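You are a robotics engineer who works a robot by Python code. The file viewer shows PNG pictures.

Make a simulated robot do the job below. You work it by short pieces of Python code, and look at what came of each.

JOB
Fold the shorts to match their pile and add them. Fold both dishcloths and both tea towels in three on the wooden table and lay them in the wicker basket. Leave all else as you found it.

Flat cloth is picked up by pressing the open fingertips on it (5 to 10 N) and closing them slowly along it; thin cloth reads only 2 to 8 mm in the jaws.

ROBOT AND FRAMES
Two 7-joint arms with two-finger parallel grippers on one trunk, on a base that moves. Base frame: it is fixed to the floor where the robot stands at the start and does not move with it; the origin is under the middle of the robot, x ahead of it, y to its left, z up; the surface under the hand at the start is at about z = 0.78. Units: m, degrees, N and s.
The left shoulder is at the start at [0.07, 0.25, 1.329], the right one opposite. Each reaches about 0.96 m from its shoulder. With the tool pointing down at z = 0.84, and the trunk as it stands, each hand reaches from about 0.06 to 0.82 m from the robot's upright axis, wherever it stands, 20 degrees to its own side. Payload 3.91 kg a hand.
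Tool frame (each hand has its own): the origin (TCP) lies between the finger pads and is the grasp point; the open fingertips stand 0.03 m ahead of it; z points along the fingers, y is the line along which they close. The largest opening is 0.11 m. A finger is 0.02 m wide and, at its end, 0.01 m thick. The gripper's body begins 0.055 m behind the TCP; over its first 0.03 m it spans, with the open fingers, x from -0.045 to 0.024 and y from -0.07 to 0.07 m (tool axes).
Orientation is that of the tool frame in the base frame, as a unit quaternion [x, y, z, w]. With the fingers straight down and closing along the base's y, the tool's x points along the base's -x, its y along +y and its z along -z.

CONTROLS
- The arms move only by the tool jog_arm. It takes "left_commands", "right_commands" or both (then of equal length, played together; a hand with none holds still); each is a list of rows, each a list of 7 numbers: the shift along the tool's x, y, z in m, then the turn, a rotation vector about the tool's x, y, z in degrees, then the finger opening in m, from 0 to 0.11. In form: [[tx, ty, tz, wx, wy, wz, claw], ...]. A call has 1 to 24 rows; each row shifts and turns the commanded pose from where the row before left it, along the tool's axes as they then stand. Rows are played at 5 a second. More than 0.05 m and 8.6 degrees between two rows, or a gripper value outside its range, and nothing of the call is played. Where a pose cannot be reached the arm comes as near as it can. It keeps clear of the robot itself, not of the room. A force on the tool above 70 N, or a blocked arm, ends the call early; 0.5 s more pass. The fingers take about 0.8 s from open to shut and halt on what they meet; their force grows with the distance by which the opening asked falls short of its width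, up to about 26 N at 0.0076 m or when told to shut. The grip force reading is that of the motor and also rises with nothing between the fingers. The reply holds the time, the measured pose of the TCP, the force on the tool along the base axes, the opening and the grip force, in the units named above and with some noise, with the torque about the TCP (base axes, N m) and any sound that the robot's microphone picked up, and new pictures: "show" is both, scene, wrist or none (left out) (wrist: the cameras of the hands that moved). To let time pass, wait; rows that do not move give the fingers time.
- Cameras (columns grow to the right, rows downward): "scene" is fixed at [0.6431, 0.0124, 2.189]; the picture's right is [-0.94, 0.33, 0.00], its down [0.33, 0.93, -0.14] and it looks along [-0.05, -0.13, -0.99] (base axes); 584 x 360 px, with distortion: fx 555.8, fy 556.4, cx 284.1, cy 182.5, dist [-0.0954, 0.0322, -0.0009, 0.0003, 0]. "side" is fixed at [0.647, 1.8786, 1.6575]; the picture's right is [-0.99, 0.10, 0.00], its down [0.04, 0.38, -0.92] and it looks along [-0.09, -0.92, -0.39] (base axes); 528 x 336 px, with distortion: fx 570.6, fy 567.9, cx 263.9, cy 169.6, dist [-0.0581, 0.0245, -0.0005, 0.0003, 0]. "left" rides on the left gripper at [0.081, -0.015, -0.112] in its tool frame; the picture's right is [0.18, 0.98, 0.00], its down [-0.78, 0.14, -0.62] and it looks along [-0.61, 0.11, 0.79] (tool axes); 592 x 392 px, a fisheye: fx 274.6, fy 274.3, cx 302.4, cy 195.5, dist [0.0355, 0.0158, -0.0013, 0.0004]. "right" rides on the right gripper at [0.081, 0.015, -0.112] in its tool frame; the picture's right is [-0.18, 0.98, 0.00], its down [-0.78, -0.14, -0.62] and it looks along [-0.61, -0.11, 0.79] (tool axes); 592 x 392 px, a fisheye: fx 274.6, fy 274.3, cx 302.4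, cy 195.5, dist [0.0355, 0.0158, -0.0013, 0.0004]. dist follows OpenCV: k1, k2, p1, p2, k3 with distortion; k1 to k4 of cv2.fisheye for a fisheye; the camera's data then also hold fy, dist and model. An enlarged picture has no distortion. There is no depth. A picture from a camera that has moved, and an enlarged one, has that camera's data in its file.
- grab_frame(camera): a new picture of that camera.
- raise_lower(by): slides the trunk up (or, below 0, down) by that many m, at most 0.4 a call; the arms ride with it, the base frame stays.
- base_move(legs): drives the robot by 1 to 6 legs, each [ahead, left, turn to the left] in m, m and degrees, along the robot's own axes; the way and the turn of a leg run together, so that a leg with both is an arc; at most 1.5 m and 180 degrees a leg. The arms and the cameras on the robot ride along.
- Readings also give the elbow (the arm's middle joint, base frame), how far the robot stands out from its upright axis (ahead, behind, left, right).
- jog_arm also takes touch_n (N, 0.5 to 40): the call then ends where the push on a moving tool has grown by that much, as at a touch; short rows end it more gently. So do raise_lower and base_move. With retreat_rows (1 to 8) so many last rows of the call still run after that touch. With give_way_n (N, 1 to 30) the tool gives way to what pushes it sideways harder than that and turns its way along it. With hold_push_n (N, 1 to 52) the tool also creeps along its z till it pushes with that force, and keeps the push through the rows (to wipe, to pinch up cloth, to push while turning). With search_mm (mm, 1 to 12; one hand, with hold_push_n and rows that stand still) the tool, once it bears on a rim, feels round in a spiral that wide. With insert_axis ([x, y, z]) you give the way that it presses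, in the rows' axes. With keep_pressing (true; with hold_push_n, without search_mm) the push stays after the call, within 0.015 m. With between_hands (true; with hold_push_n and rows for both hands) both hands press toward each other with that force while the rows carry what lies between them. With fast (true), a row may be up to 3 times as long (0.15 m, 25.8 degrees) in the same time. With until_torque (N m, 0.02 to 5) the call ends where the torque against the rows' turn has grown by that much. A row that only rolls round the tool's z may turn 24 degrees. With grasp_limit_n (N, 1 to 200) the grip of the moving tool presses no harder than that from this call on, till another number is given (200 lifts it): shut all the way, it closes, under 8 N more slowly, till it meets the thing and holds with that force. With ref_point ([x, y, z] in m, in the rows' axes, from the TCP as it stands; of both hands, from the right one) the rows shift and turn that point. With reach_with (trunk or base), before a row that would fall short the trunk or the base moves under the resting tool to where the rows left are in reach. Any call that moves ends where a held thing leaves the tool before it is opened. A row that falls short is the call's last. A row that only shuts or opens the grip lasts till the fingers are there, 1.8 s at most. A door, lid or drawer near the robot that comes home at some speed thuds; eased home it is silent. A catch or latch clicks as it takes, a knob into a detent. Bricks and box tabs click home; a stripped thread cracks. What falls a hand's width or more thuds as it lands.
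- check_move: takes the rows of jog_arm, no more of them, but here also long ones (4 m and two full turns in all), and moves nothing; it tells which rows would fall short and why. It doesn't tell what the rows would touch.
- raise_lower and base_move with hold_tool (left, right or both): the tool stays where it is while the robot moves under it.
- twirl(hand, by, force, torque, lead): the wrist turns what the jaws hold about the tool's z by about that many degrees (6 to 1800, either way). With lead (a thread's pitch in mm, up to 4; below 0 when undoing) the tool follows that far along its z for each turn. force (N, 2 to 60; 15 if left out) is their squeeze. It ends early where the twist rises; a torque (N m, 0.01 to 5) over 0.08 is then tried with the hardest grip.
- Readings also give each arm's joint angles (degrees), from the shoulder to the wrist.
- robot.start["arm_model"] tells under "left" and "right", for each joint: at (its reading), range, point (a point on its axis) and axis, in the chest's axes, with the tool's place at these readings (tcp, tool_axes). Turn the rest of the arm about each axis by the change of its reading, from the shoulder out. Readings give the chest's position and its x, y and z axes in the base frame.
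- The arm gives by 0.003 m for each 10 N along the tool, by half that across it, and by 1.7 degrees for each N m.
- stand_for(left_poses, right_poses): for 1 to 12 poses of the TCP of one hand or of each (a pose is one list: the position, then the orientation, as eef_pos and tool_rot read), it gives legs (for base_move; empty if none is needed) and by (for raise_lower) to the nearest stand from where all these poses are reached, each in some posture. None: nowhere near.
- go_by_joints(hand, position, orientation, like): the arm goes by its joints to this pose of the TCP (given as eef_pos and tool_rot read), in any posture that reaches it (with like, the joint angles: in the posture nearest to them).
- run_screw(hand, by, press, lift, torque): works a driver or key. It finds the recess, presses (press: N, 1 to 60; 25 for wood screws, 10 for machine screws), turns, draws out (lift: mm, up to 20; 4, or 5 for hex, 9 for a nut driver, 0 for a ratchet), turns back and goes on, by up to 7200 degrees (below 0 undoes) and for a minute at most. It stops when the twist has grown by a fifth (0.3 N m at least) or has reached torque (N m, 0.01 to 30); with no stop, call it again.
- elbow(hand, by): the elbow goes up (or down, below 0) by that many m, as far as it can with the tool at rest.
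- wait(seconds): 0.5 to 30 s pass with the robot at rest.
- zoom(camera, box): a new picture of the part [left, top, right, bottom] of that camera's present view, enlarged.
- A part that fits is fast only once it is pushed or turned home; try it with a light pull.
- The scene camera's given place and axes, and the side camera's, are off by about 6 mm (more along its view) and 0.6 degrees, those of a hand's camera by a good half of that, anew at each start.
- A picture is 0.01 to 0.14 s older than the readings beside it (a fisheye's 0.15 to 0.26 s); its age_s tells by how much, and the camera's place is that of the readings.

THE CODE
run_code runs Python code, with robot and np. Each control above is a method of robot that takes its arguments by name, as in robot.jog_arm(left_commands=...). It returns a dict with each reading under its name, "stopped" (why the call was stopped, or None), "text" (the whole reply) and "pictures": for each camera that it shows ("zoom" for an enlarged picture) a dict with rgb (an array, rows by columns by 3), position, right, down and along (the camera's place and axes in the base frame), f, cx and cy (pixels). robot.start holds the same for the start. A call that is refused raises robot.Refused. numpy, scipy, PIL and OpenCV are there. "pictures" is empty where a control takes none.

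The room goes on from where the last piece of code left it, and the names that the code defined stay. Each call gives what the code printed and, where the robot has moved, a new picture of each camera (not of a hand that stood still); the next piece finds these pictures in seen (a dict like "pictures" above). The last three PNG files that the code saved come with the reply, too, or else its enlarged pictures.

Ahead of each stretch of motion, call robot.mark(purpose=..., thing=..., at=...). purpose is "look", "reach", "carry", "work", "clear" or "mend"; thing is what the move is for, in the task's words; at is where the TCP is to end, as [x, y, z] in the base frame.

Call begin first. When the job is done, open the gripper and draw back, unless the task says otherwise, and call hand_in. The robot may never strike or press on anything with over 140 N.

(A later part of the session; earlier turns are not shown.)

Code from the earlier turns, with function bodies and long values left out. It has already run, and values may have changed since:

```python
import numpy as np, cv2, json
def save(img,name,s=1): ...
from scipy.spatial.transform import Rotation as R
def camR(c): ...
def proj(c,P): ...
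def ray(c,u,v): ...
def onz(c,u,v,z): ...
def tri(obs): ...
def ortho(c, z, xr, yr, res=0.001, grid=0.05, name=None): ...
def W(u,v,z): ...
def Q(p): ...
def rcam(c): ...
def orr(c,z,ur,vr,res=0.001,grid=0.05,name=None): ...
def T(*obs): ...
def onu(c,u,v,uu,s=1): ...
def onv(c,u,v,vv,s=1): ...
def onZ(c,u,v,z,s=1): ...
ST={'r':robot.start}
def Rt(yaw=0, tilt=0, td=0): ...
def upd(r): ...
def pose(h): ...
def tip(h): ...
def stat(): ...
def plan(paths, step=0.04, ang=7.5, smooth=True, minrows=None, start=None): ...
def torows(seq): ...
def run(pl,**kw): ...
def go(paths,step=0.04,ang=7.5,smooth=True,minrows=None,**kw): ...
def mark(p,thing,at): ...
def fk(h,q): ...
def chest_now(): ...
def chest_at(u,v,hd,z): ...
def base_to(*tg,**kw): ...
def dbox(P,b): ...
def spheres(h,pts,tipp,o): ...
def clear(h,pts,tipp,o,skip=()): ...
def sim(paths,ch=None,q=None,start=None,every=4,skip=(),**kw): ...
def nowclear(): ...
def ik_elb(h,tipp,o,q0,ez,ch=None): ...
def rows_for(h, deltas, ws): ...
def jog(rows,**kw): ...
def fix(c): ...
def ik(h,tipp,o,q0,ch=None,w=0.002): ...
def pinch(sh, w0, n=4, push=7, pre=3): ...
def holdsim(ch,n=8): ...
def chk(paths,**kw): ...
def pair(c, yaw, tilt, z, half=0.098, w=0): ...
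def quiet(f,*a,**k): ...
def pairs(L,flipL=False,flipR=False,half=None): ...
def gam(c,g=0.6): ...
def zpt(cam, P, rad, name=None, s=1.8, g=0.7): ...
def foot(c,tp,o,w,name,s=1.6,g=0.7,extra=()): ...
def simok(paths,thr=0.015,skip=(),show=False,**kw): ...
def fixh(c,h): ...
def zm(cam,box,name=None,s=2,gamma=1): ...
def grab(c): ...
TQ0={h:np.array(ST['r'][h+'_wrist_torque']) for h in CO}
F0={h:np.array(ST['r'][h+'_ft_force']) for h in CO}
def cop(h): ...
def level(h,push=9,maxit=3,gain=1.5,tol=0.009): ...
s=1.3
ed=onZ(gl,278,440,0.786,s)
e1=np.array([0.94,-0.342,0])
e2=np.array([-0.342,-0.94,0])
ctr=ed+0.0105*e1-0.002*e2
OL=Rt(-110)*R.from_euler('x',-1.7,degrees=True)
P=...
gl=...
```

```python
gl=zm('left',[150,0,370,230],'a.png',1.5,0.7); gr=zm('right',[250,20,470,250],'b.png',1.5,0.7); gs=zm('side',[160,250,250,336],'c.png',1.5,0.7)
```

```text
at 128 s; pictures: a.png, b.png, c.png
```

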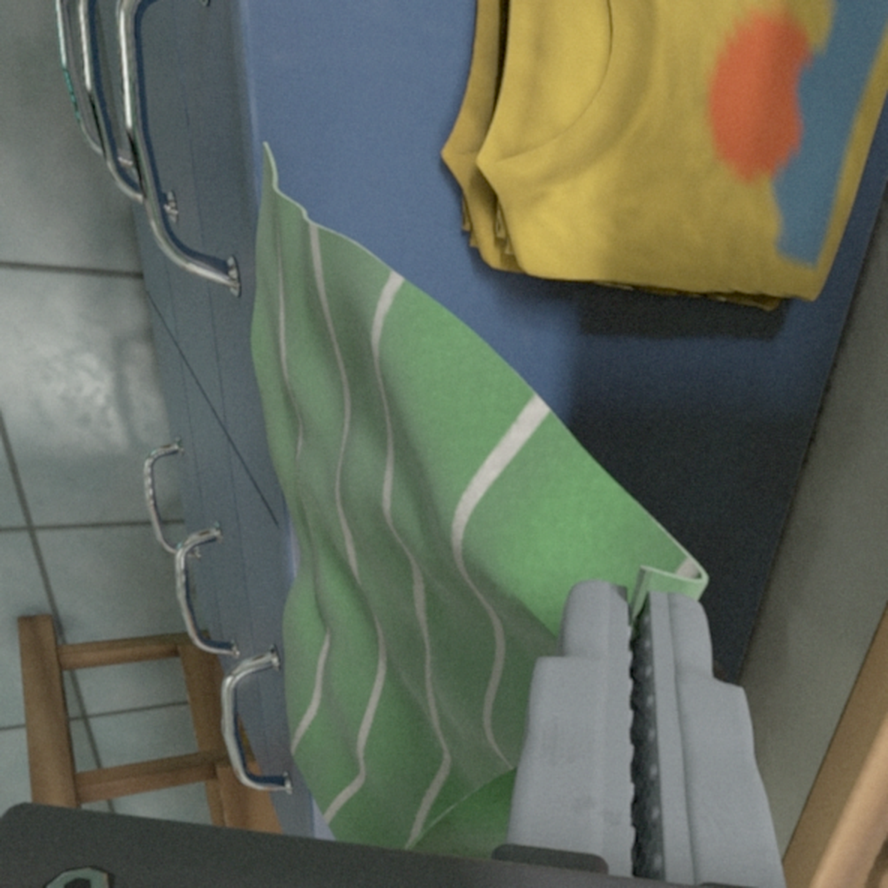

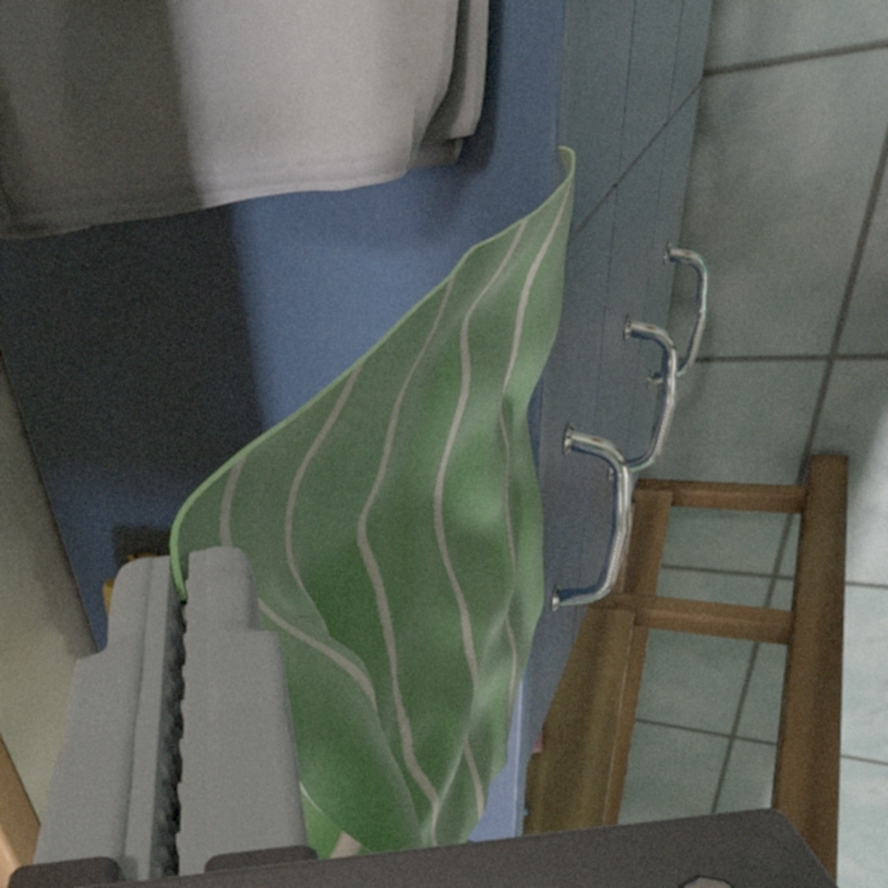

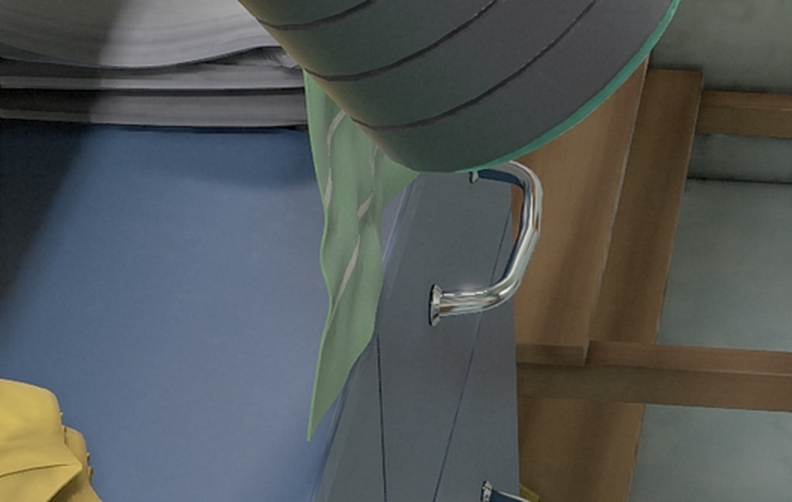

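```python
print(T((gl,267,142,1.5),(gs,309,440,1.5)))
mark('carry','green dishcloth',(0.33,0.23,1.14))
r=base_to((-0.12,0.2,-10)); stat(); nowclear()
zs=zm('scene',[300,170,500,350],'a.png',2,0.8); gs=zm('side',[230,100,370,240],'b.png',2,0.7)
```

```text
(array([0.5294, 0.9517, 0.8414]), array([0.0058, 0.0058]))
[[-0.14477419323368065, -0.6097028207007152, -9.8]] None
t 132.1 stopped None base [-0.1179  0.2018] -10.0 chest z 1.469
left tip [0.3458 0.2277 1.1166] z [ 0.49 -0.09 -0.87] x [0.17 0.98 0.  ] w 0.0024 g 25.9 F [-0.5 -0.6 -0.2] elb [0.282 0.609 1.254] [49.3, 36.4, -79.8, 133.0, 25.2, -99.2, -5.0]
right tip [0.3092 0.0148 1.1165] z [ 0.49 -0.09 -0.87] x [-0.18 -0.98  0.  ] w 0.002 g 26.6 F [ 0.4  0.2 -0.2] elb [ 0.143 -0.333  1.298] [58.4, 37.9, -89.1, 133.1, 29.0, -95.2, 2.1]
left [(0.271, 'baskets', 'body'), (0.285, 'shelf', 'body')]
right [(0.068, 'swall', 'elbow'), (0.387, 'table', 'body')]
at 133 s; pictures: scene, right, left, side, a.png, b.png
```

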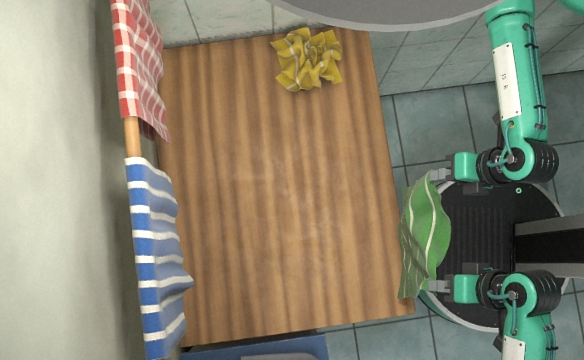

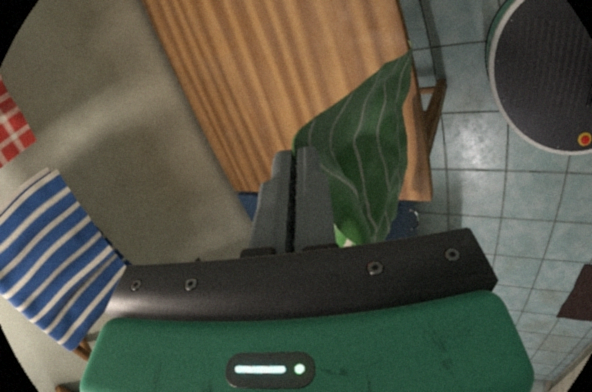

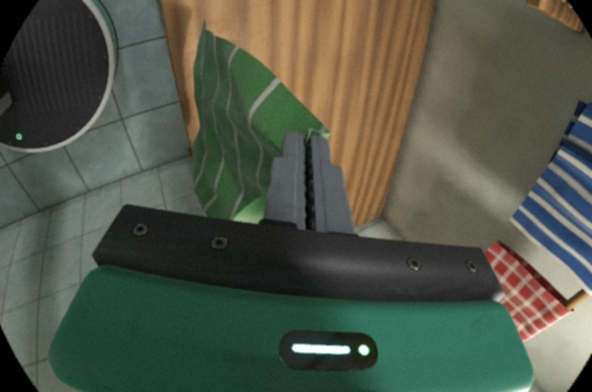

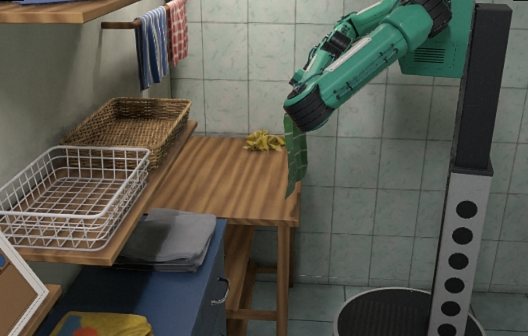

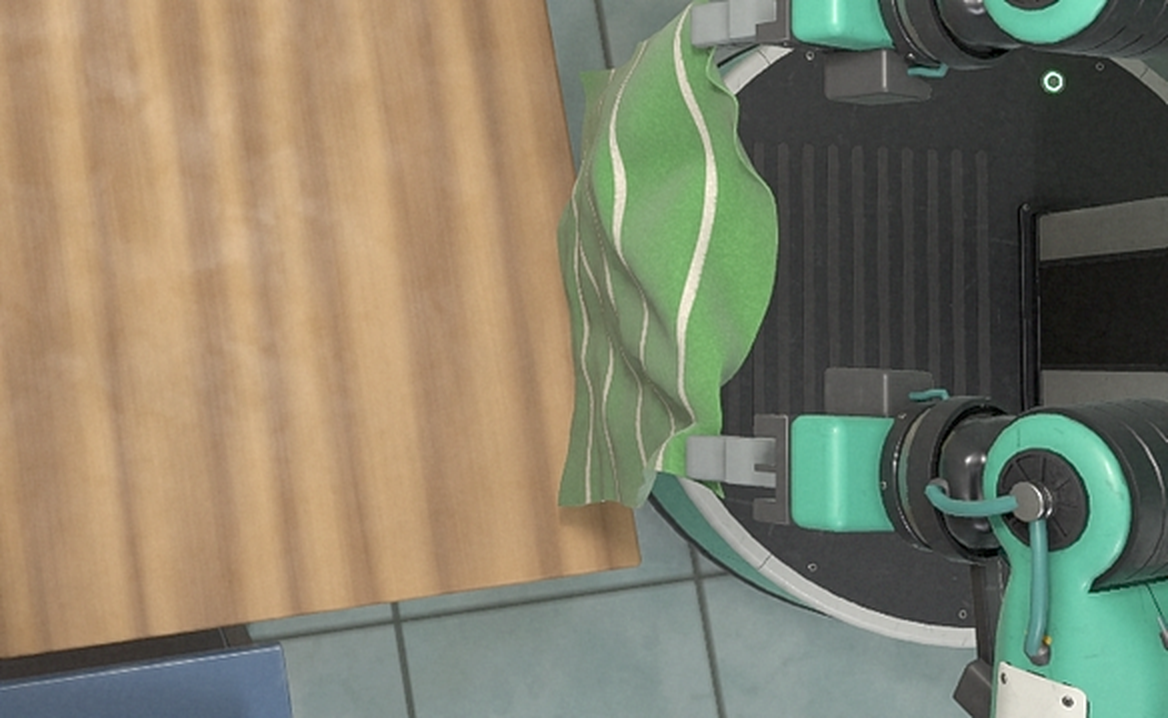

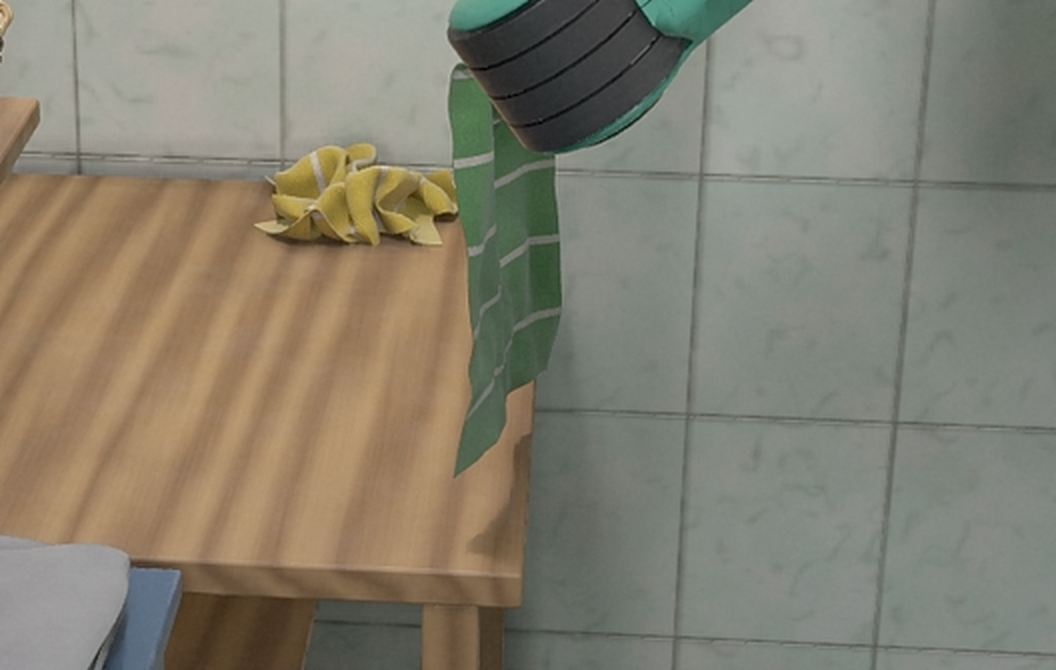

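```python
a=T((zs,560,505,2),(gs,455,476,2)); print(a); b=onZ(zs,580,70,a[0][2],2); print(b,np.linalg.norm(a[0]-b))
def two(u,z,tilt,vc,half,w=0,du=0,fl=True):
    return ((u+du,vc+half,z),Rt(-90,tilt),w),((u-du,vc-half,z),Rt(90,tilt),w)
def twos(L): x=[two(*a) for a in L]; return {'left':[a[0] for a in x],'right':[a[1] for a in x]}
cp,cR=chest_now(); ch=(cp+[0,0,-0.15],cR)
P1=twos([(0.26,1.11,25,0.11,0.125)])
q=sim(P1,every=10); st={h:(np.array(P1[h][-1][0])+[0,0,-0.15],P1[h][-1][1],0) for h in P1}
P2=twos([(0.36,0.88,25,0.11,0.128),(0.47,0.82,20,0.11,0.128),(0.56,0.80,15,0.11,0.128),(0.52,0.86,20,0.11,0.128),(0.45,0.86,25,0.11,0.128),(0.40,0.80,30,0.11,0.128),(0.33,0.84,40,0.11,0.128),(0.24,0.78,65,0.11,0.128),(0.30,0.78,65,0.11,0.128),(0.20,0.80,60,0.11,0.128),(0.24,0.88,30,0.11,0.128),(0.37,0.80,-15,0.11,0.128)])
sim(P2,q=q,start=st,ch=ch,every=3);
```

```text
(array([0.3642, 0.2638, 0.8337]), array([0.0004, 0.0004]))
[0.3067 0.001  0.8337] 0.2689706447377259
l 0 [0.35 0.23 1.12] e0.000 elb [0.28 0.61 1.25] [ 50  36 -80 132  26 -99  -5] (0.271, 'baskets', 'body')
l 3 [0.26 0.24 1.11] e0.000 elb [0.27 0.58 1.22] [  44   31  -83  139   25 -113   11] (0.283, 'baskets', 'elbow')
left worst (0.271, 'baskets', 'body', 0)
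r 0 [0.31 0.01 1.12] e0.000 elb [ 0.14 -0.33  1.3 ] [ 58  38 -89 133  29 -95   2] (0.068, 'swall', 'elbow')
r 3 [ 0.26 -0.02  1.11] e0.000 elb [ 0.1  -0.38  1.32] [ 58  48 -91 139  33 -86  -8] (0.021, 'swall', 'elbow')
right worst (0.021, 'swall', 'elbow', 3)
l 0 [0.26 0.24 0.96] e0.000 elb [0.28 0.58 1.07] [  45   31  -84  139   25 -113   11] (0.27, 'table', 'body')
l 3 [0.33 0.24 0.9 ] e0.000 elb [0.28 0.61 1.09] [ 47  36 -86 126  25 -96   6] (0.181, 'table', 'body')
l 6 [0.41 0.24 0.85] e0.000 elb [0.28 0.6  1.1 ] [ 49  35 -84 110  29 -83  -2] (0.118, 'table', 'body')
l 9 [0.51 0.24 0.81] e0.000 elb [0.3  0.57 1.1 ] [ 52  31 -82  91  39 -73 -15] (0.09, 'table', 'body')
l 12 [0.55 0.24 0.83] e0.000 elb [0.32 0.56 1.11] [ 55  29 -80  85  43 -73 -20] (0.11, 'table', 'body')
l 15 [0.45 0.24 0.86] e0.000 elb [0.29 0.6  1.1 ] [ 51  35 -83 108  30 -82  -5] (0.128, 'table', 'body')
l 18 [0.38 0.24 0.81] e0.000 elb [0.25 0.6  1.06] [ 42  34 -90 113   9 -84   6] (0.073, 'table', 'body')
l 21 [0.3  0.24 0.83] e0.000 elb [0.23 0.6  1.03] [ 36  32 -98 120 -13 -97  14] (0.128, 'table', 'body')
l 24 [0.24 0.24 0.78] e0.000 elb [0.18 0.56 0.99] [  26   26 -110  107  -42 -104   24] (0.15, 'table', 'body')
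l 27 [0.27 0.24 0.78] e0.000 elb [0.19 0.57 1.  ] [  28   28 -106  108  -38 -100   22] (0.118, 'table', 'body')
l 30 [0.2  0.24 0.82] e0.000 elb [0.16 0.58 0.98] [  23   29 -103  120  -34 -105   15] (0.194, 'table', 'body')
l 33 [0.24 0.24 0.88] e0.000 elb [0.19 0.6  1.01] [  28   32  -84  133    1 -106    4] (0.206, 'table', 'body')
l 36 [0.29 0.24 0.86] e0.000 elb [0.22 0.6  1.04] [ 34  33 -70 122  36 -99  -6] (0.171, 'table', 'body')
l 39 [0.37 0.24 0.8 ] e0.000 elb [0.25 0.56 1.04] [ 38  27 -63  92  59 -95 -26] (0.084, 'table', 'body')
left worst (0.06, 'table', 'body', 17)
r 0 [ 0.26 -0.02  0.96] e0.000 elb [ 0.1  -0.38  1.17] [ 58  48 -91 139  33 -86  -8] (0.021, 'swall', 'elbow')
r 3 [ 0.33 -0.02  0.9 ] e0.000 elb [ 0.11 -0.36  1.16] [ 57  44 -92 123  32 -76 -13] (0.039, 'swall', 'elbow')
r 6 [ 0.41 -0.02  0.85] e0.000 elb [ 0.15 -0.33  1.14] [ 58  37 -92 105  38 -67 -21] (0.073, 'swall', 'elbow')
r 9 [ 0.51 -0.02  0.81] e0.000 elb [ 0.19 -0.27  1.14] [ 60  27 -90  82  49 -62 -35] (0.09, 'table', 'body')
r 12 [ 0.55 -0.02  0.83] e0.000 elb [ 0.21 -0.25  1.15] [ 62  23 -88  74  54 -63 -41] (0.11, 'table', 'body')
r 15 [ 0.45 -0.02  0.86] e0.000 elb [ 0.16 -0.32  1.14] [ 59  35 -89 101  38 -67 -24] (0.081, 'swall', 'elbow')
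r 18 [ 0.38 -0.02  0.81] e0.000 elb [ 0.1  -0.34  1.1 ] [ 48  40 -92 110  14 -64 -12] (0.064, 'swall', 'elbow')
r 21 [ 0.3  -0.02  0.83] e0.000 elb [ 0.04 -0.36  1.09] [ 38  46 -95 121 -13 -69   0] (0.042, 'swall', 'elbow')
r 24 [ 0.24 -0.02  0.78] e0.000 elb [-0.02 -0.34  1.05] [  25   45 -101  111  -52  -72   20] (0.059, 'swall', 'elbow')
r 27 [ 0.27 -0.02  0.78] e0.000 elb [-0.   -0.34  1.05] [  28   44 -100  111  -46  -69   17] (0.06, 'swall', 'elbow')
r 30 [ 0.2  -0.02  0.82] e0.000 elb [-0.02 -0.36  1.07] [  27   49 -102  126  -36  -75    9] (0.035, 'swall', 'elbow')
r 33 [ 0.24 -0.02  0.88] e0.000 elb [ 0.04 -0.38  1.12] [ 43  49 -93 135  11 -80  -8] (0.024, 'swall', 'elbow')
r 36 [ 0.29 -0.02  0.86] e0.000 elb [ 0.11 -0.35  1.13] [ 52  42 -86 118  48 -81 -22] (0.05, 'swall', 'elbow')
r 39 [ 0.37 -0.02  0.8 ] e0.000 elb [ 0.17 -0.27  1.11] [ 54  27 -83  83  71 -87 -44] (0.084, 'table', 'body')
right worst (0.021, 'swall', 'elbow', 0)
at 133 s; pictures: none, as the robot has not moved
```

```python
mark('carry','green dishcloth',(0.26,0.235,0.99))
r=upd(robot.elbow(hand='right',by=-0.15)); stat()
P1=twos([(0.27,1.10,28,0.11,0.124)])
if simok(P1,thr=0.03):
    go(P1,step=0.025); r=upd(robot.raise_lower(by=-0.15)); stat(); nowclear()
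    zs=zm('scene',[340,140,540,340],'a.png',1.6,0.8)
```

```text
t 134.6 stopped None base [-0.1179  0.2016] -10.0 chest z 1.4695
left tip [0.3446 0.2263 1.1176] z [ 0.49 -0.08 -0.87] x [0.18 0.98 0.  ] w 0.0024 g 25.9 F [-0.8 -0.6  0.1] elb [0.282 0.609 1.255] [49.3, 36.3, -79.8, 133.0, 25.2, -99.1, -5.0]
right tip [0.3083 0.0139 1.1174] z [ 0.49 -0.09 -0.87] x [-0.17 -0.98  0.  ] w 0.002 g 25.9 F [ 0.2  0.1 -0.1] elb [ 0.038 -0.26   1.149] [25.2, 28.4, -54.5, 133.0, 12.4, -106.6, -28.0]
left worst (0.273, 'baskets', 'body', 0) | right worst (0.08, 'swall', 'elbow', 2)
t 138.4 stopped None base [-0.1179  0.2016] -10.0 chest z 1.3191
left tip [0.27   0.2331 0.9509] z [ 0.47 -0.   -0.88] x [0. 1. 0.] w 0.0024 g 26.1 F [-0.7 -3.3 -0.3] elb [0.261 0.581 1.061] [42.3, 31.3, -83.1, 137.8, 19.0, -111.9, 8.4]
right tip [ 0.2697 -0.0134  0.9503] z [ 0.47  0.   -0.88] x [-0.   -1.   -0.01] w 0.002 g 26.2 F [ 0.4  2.6 -0.2] elb [-0.015 -0.315  1.022] [20.1, 38.9, -52.9, 138.3, 17.9, -96.6, -34.3]
left [(0.255, 'table', 'body'), (0.296, 'shelf', 'elbow')]
right [(0.085, 'swall', 'elbow'), (0.254, 'table', 'body')]
at 139 s; pictures: scene, right, left, side, a.png
```

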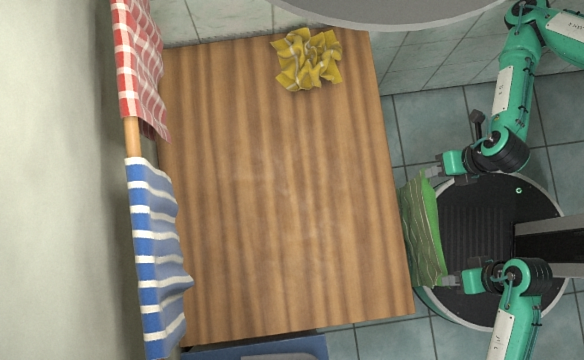

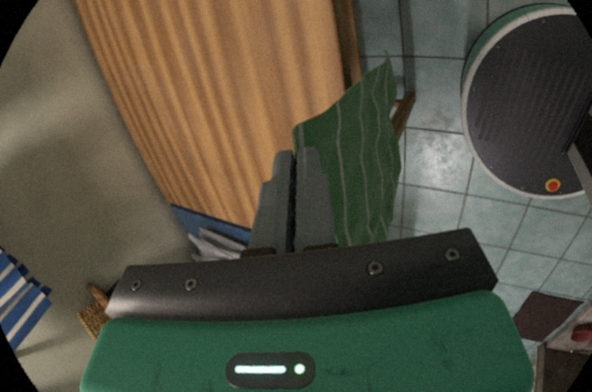

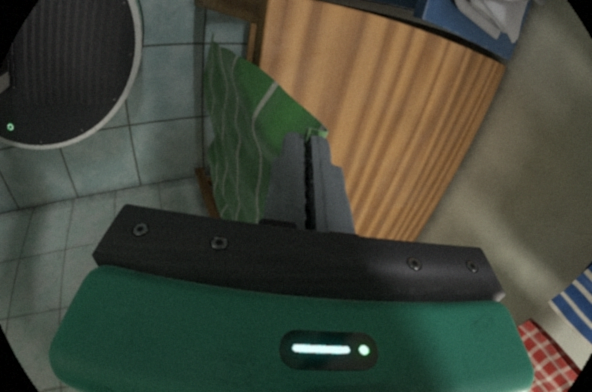

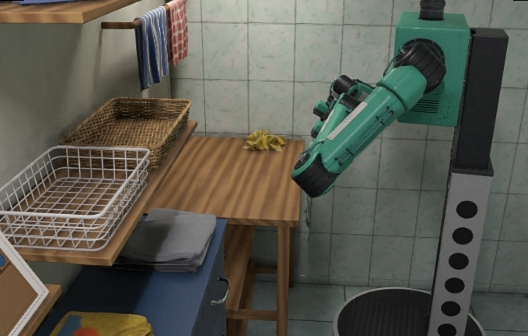

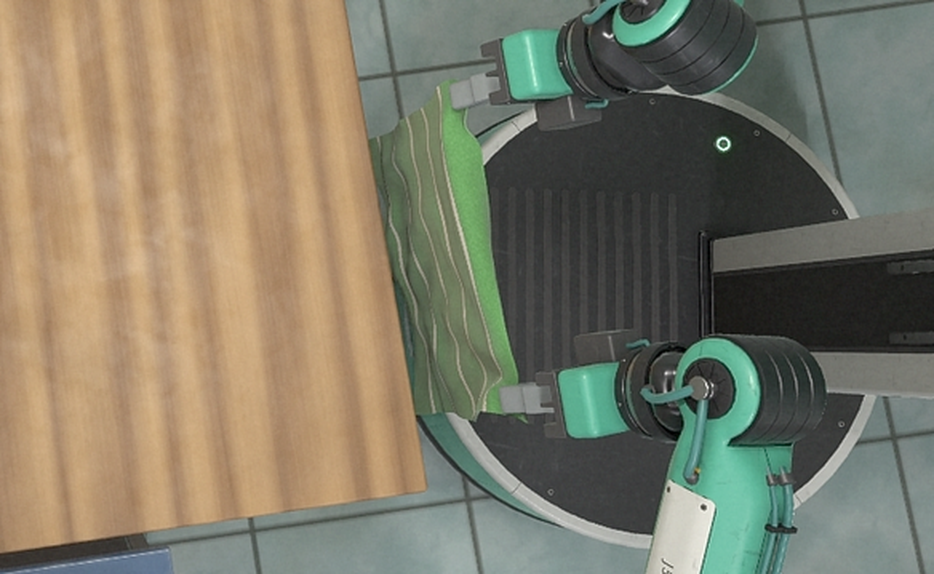

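```python
H=0.1215
P2=twos([(0.36,0.865,24,0.11,H),(0.46,0.812,16,0.11,H),(0.54,0.80,10,0.11,H)])
if simok(P2,thr=0.03):
    mark('work','green dishcloth',(0.535,0.232,0.83))
    go(P2,step=0.028); stat()
def top(name='a.png',z=0.782,ur=(0.22,0.72),vr=(-0.15,0.35),res=0.0005):
    c=rcam(grab('scene')); uv=proj(c,[(a,b,z) for a in ur for b in vr]); b=[max(0,uv[:,0].min()),max(0,uv[:,1].min()),min(584,uv[:,0].max()),min(360,uv[:,1].max())]
    zs=zm('scene',b); orr(zs,z,ur,vr,res=res,name=name); return zs
zs=top(); gs=zm('side',[200,150,330,240],'b.png',2,0.8)
```

```text
left worst (0.09, 'table', 'body', 9) | right worst (0.084, 'swall', 'elbow', 0)
t 143.6 stopped None base [-0.1179  0.2016] -10.0 chest z 1.3193
left tip [0.5409 0.2328 0.7988] z [ 0.18 -0.   -0.98] x [-0.  1. -0.] w 0.0024 g 25.5 F [-0.6 -1.1 -0.2] elb [0.304 0.541 1.09 ] [50.6, 26.1, -74.0, 78.8, 46.6, -75.4, -27.5]
right tip [ 0.5399 -0.0128  0.7977] z [ 0.17 -0.   -0.98] x [ 0. -1.  0.] w 0.002 g 25.6 F [-0.3  0.4 -0.2] elb [ 0.169 -0.181  1.042] [43.4, 13.1, -53.5, 66.7, 35.6, -79.7, -60.5]
at 144 s; pictures: scene, right, left, side, a.png, b.png
```

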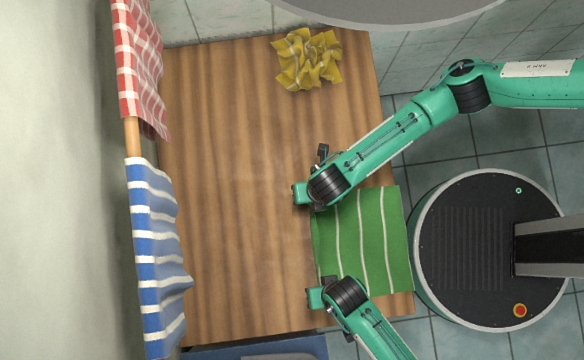

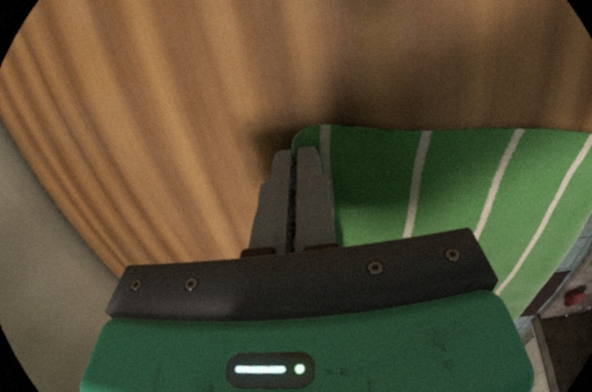

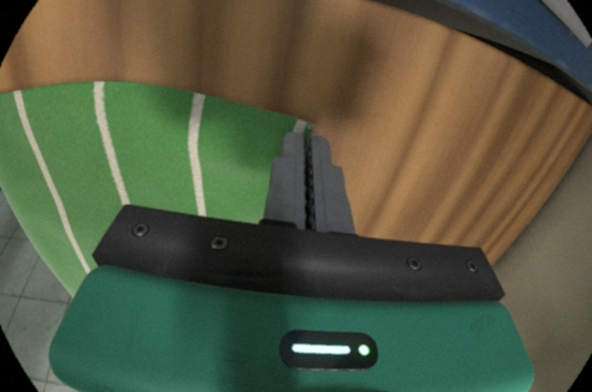

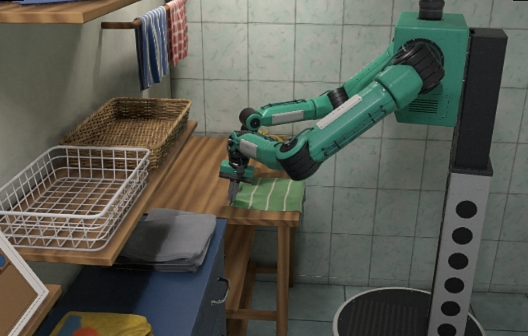

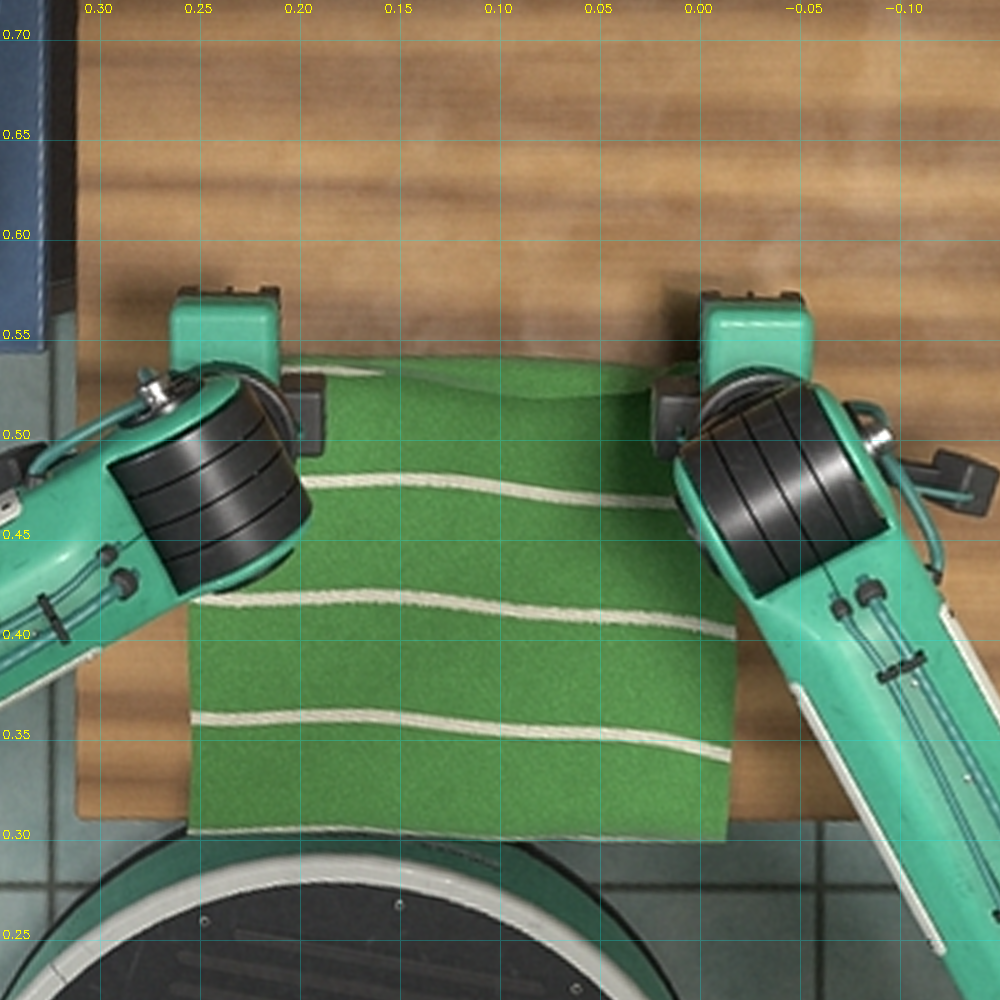

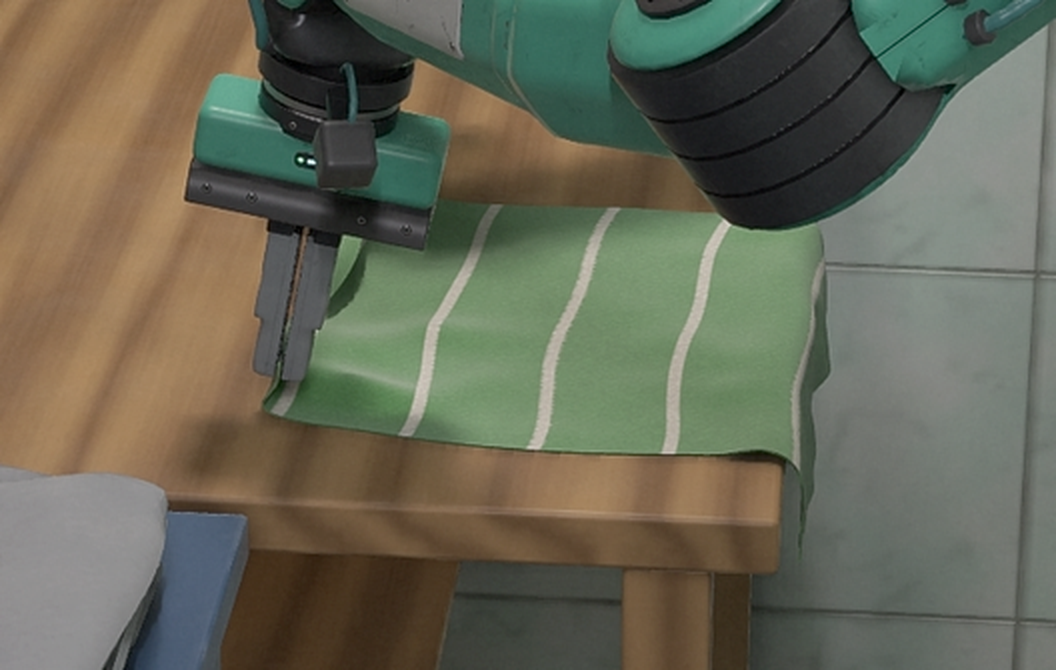

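```python
print('free corner',onv(gs,801,560,0.256,2),'5th stripe',onv(gs,797,462,0.256,2),'4th',onv(gs,669,453,0.256,2))
P3=twos([(0.569,0.80,10,0.11,H,0,-0.008),(0.555,0.845,18,0.11,H,0,-0.006),(0.50,0.868,28,0.11,H,0,0),(0.45,0.842,38,0.11,H,0,0.003),(0.422,0.80,42,0.11,H,0,0.005)])
if simok(P3,thr=0.02,step=0.02):
    mark('work','green dishcloth',(0.407,0.232,0.822))
    go(P3,step=0.02,minrows=[2,1,1,1,1]); stat()
zs=top(); gs=zm('side',[200,150,330,240],'b.png',2,0.8)
```

```text
free corner [0.3048 0.256  0.7355] 5th stripe [0.3079 0.256  0.7856] 4th [0.366  0.256  0.7874]
left worst (0.037, 'table', 'body', 15) | right worst (0.037, 'table', 'body', 15)
t 148.3 stopped None base [-0.1179  0.2016] -10.0 chest z 1.3186
left tip [0.4264 0.2308 0.8015] z [ 0.66 -0.   -0.75] x [-0.  1. -0.] w 0.0022 g 25.8 F [-1.  -0.6 -0.3] elb [0.244 0.592 1.049] [39.1, 32.5, -86.5, 106.1, -0.7, -80.0, 4.8]
right tip [ 0.4167 -0.0116  0.8007] z [ 0.67 -0.   -0.74] x [ 0. -1.  0.] w 0.002 g 26.6 F [ 0.6  0.2 -0.2] elb [-0.001 -0.265  0.988] [19.1, 30.4, -56.5, 104.0, -0.5, -61.3, -36.1]
at 148 s; pictures: scene, right, left, side, a.png, b.png
```

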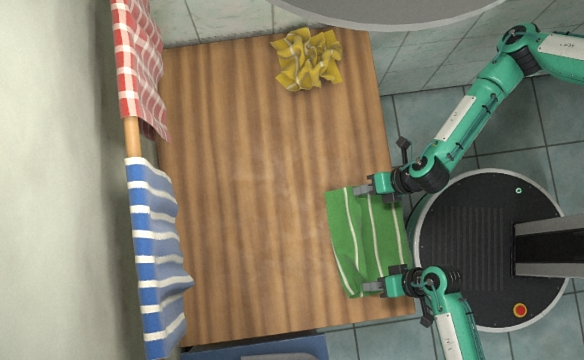

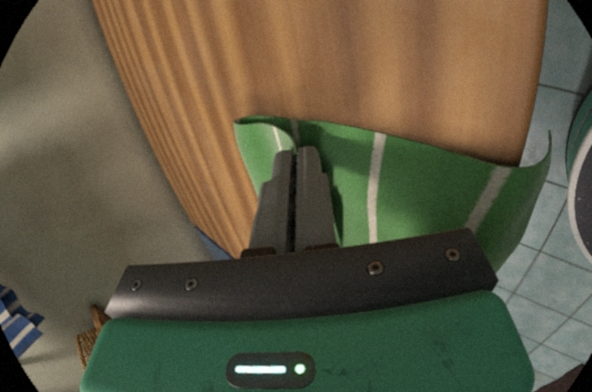

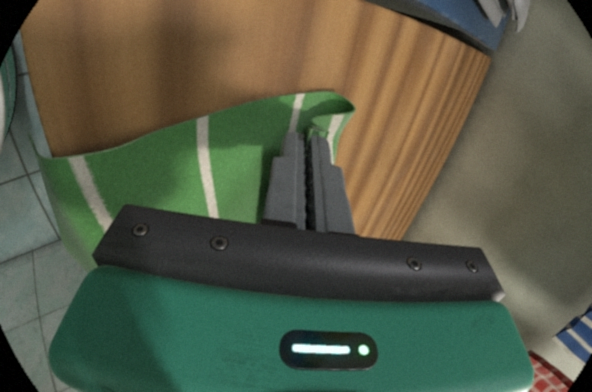

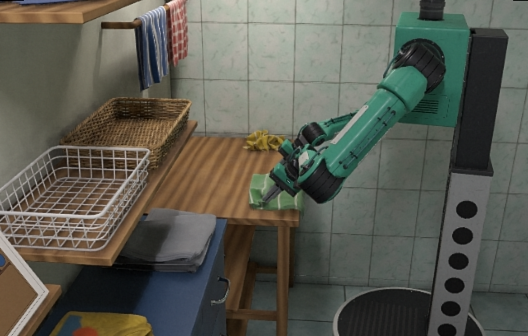

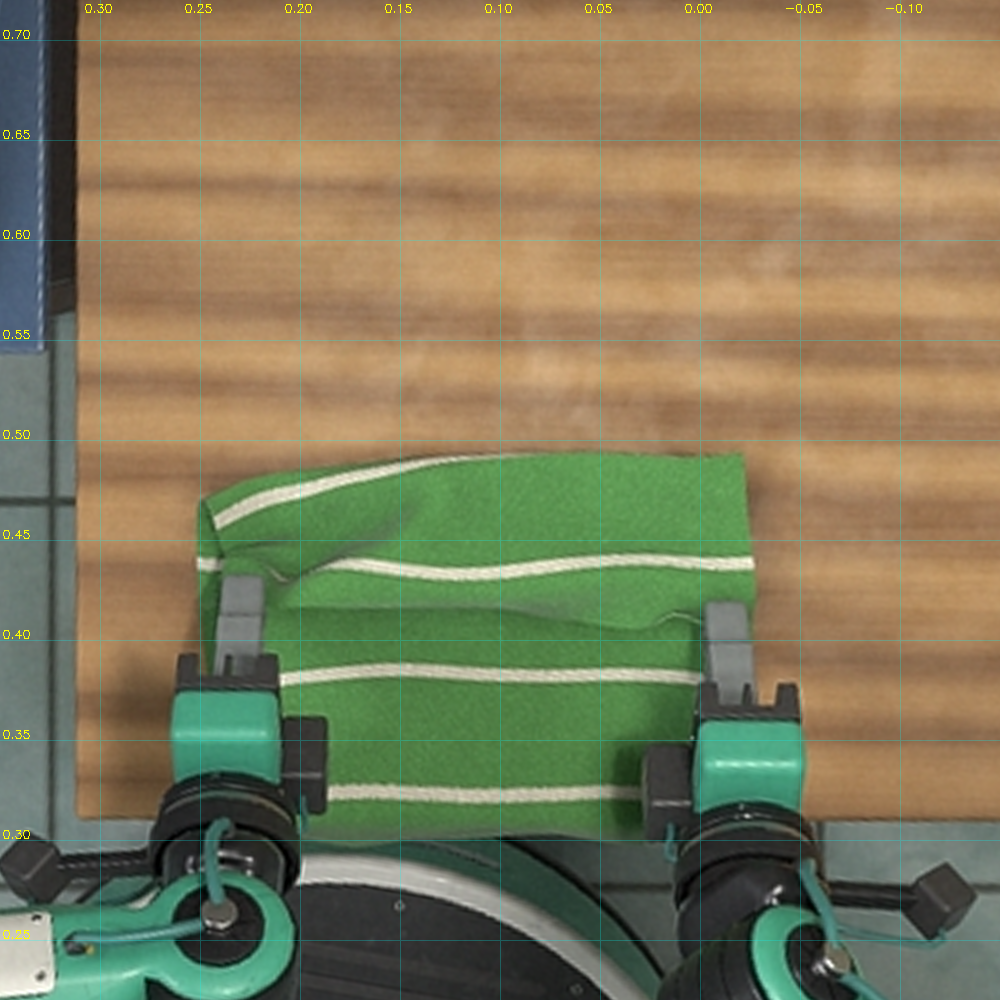

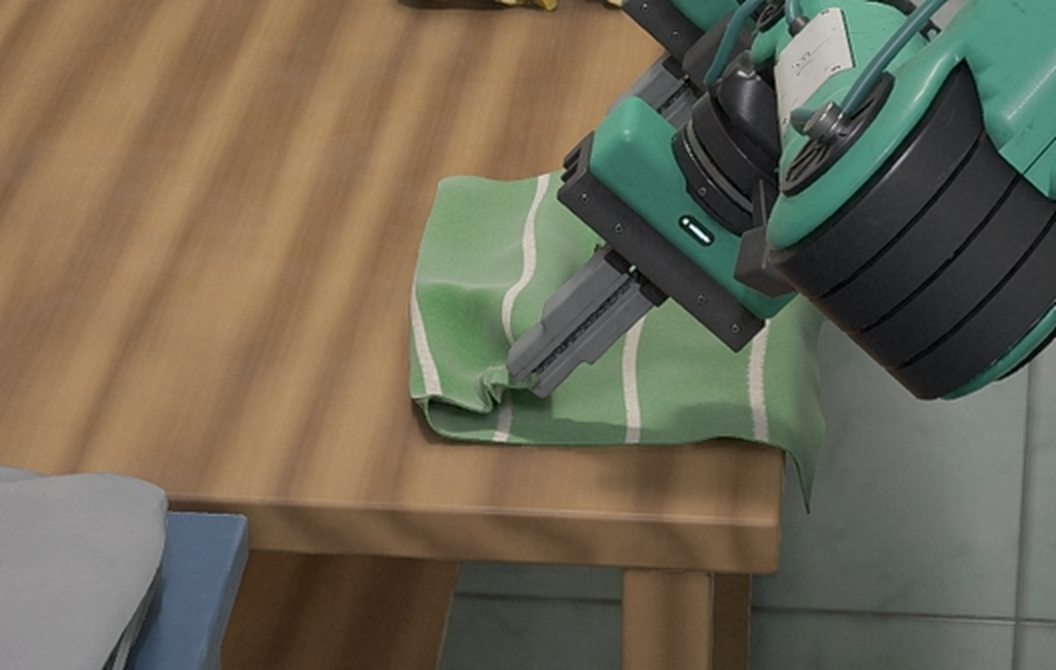

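```python
go({'left':[((0.44,0.234,0.805),None,0),((0.452,0.235,0.798),None,0)],'right':[((0.417,-0.012,0.797),None,0),((0.415,-0.012,0.795),None,0)]},step=0.012)
zs=top('b.png')
mark('clear','green dishcloth',(0.33,0.235,0.85))
go({'left':[((0.452,0.235,0.802),None,0.018),((0.42,0.235,0.806),None,0.022),((0.385,0.235,0.825),Rt(-90,46),0.025)],
    'right':[((0.415,-0.012,0.80),None,0.018),((0.39,-0.012,0.805),None,0.022),((0.365,-0.008,0.825),Rt(90,46),0.025)]},step=0.018,minrows=[2,1,1]); stat()
zs=top(); gs=zm('side',[230,160,320,230],'c.png',2,0.8)
```

```text
t 152.3 stopped None base [-0.1179  0.2016] -10.0 chest z 1.319
left tip [0.3851 0.2357 0.825 ] z [ 0.72  0.01 -0.69] x [-0.    1.    0.01] w 0.0253 g 0.0 F [-1.  -0.7 -0.3] elb [0.23  0.6   1.042] [36.5, 33.4, -88.7, 113.3, -8.6, -87.3, 7.3]
right tip [ 0.3645 -0.0078  0.8244] z [ 0.72 -0.   -0.7 ] x [-0. -1.  0.] w 0.0249 g 0.0 F [ 0.9 -0.1  0.1] elb [-0.046 -0.28   0.989] [12.5, 34.0, -56.3, 113.8, -8.8, -63.1, -31.8]
at 152 s; pictures: scene, right, left, side, b.png, a.png, c.png
```

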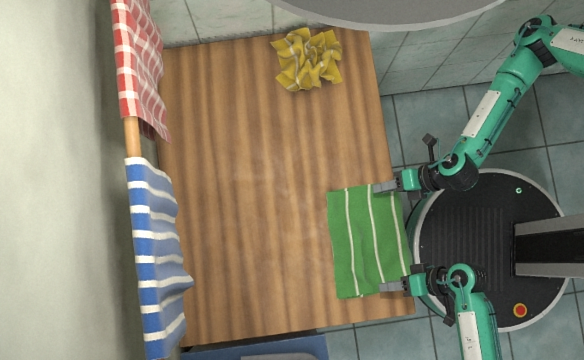

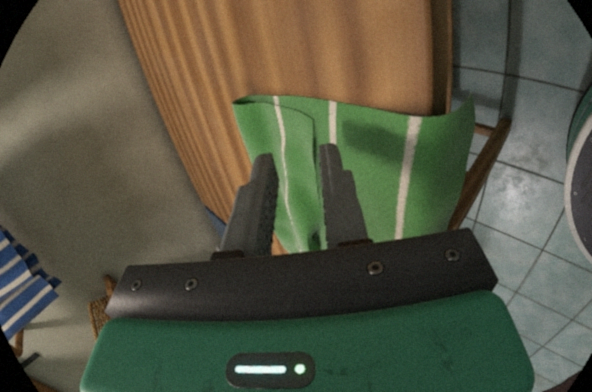

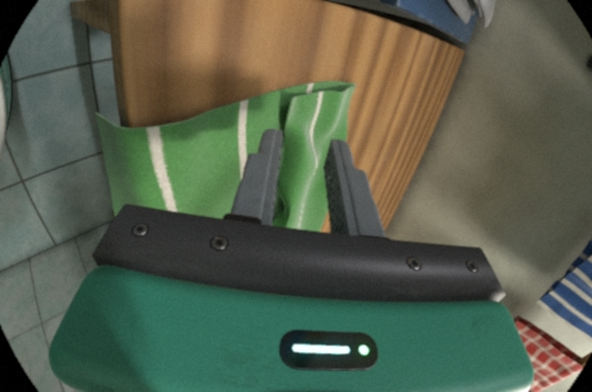

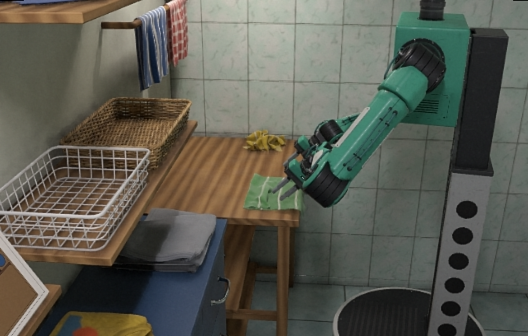

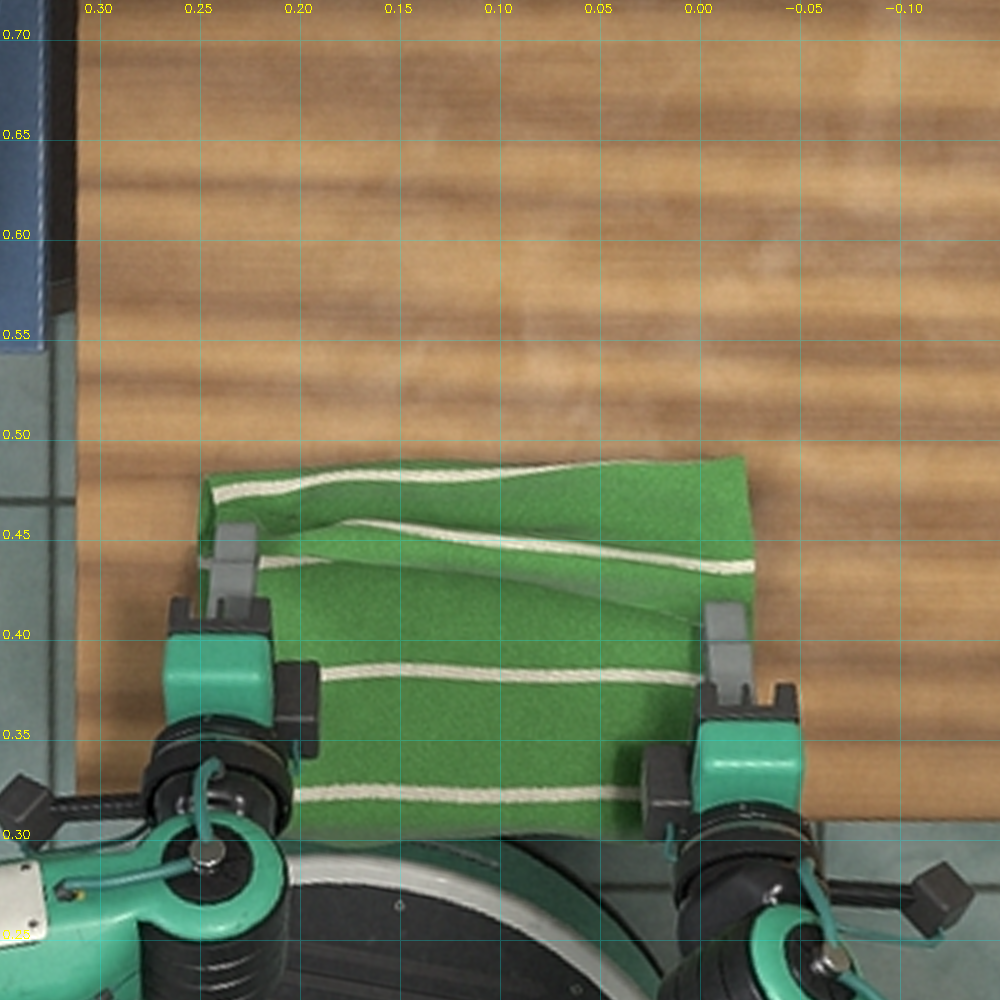

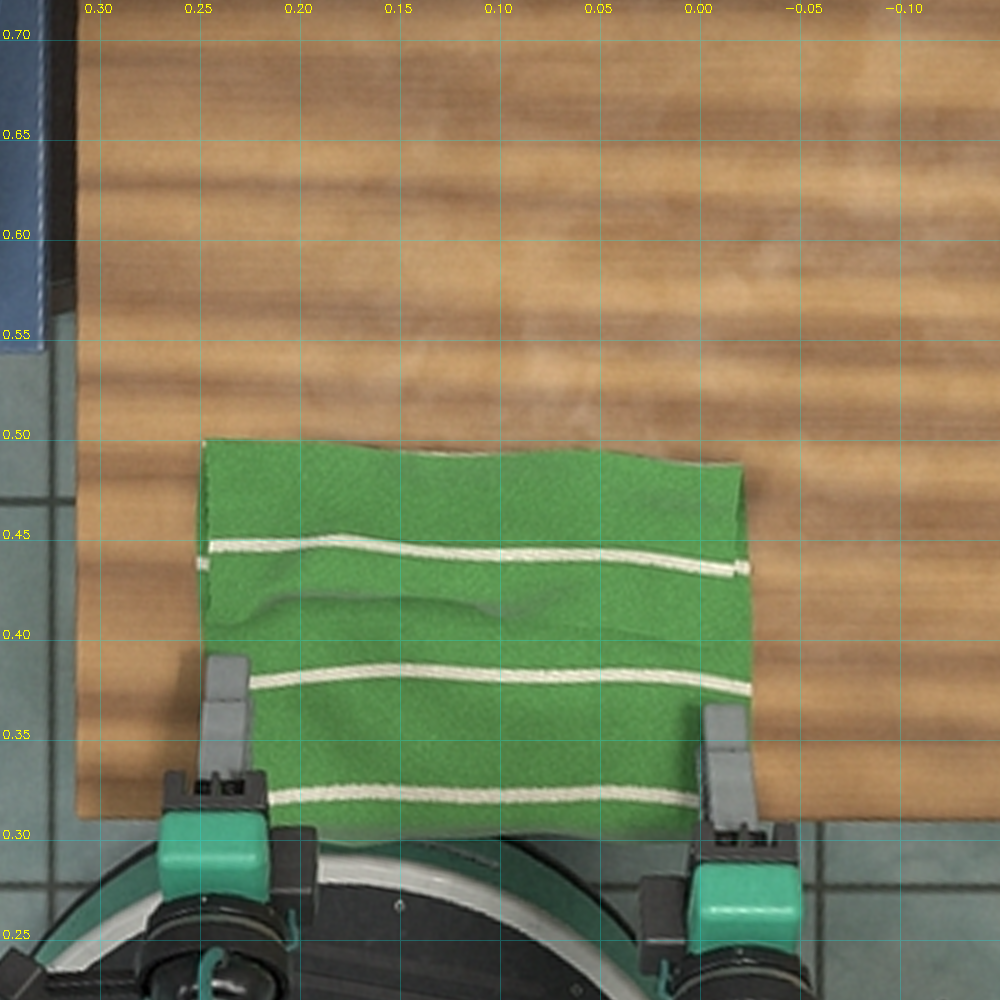

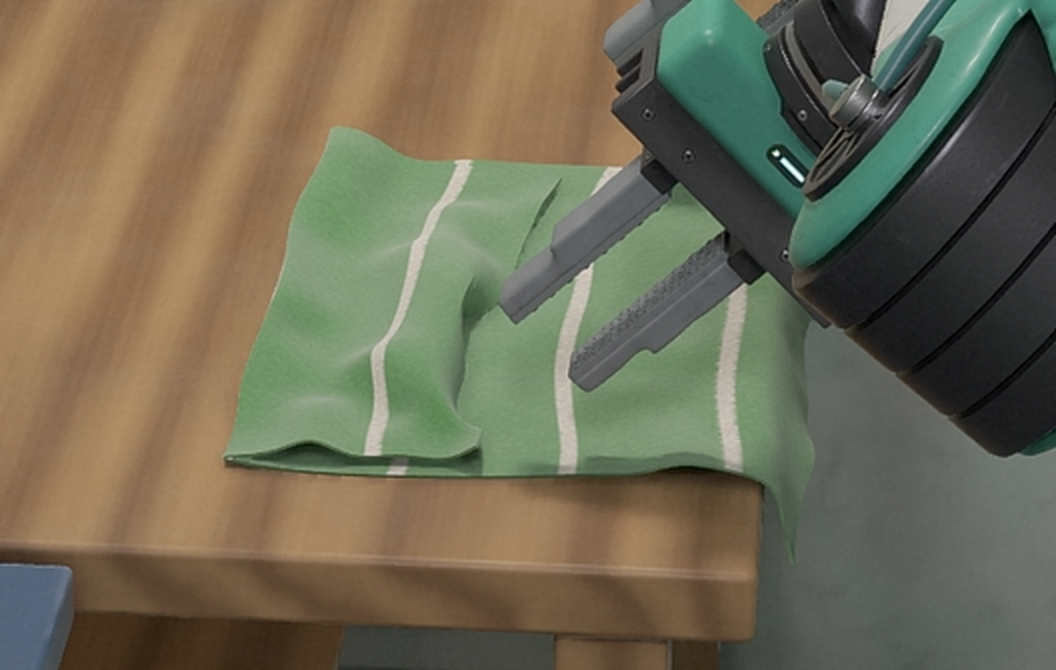

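```python
stat()
```

```text
t 152.3 stopped None base [-0.1179  0.2016] -10.0 chest z 1.319
left tip [0.3851 0.2357 0.825 ] z [ 0.72  0.01 -0.69] x [-0.    1.    0.01] w 0.0253 g 0.0 F [-1.  -0.7 -0.3] elb [0.23  0.6   1.042] [36.5, 33.4, -88.7, 113.3, -8.6, -87.3, 7.3]
right tip [ 0.3645 -0.0078  0.8244] z [ 0.72 -0.   -0.7 ] x [-0. -1.  0.] w 0.0249 g 0.0 F [ 0.9 -0.1  0.1] elb [-0.046 -0.28   0.989] [12.5, 34.0, -56.3, 113.8, -8.8, -63.1, -31.8]
at 152 s; pictures: none, as the robot has not moved
```

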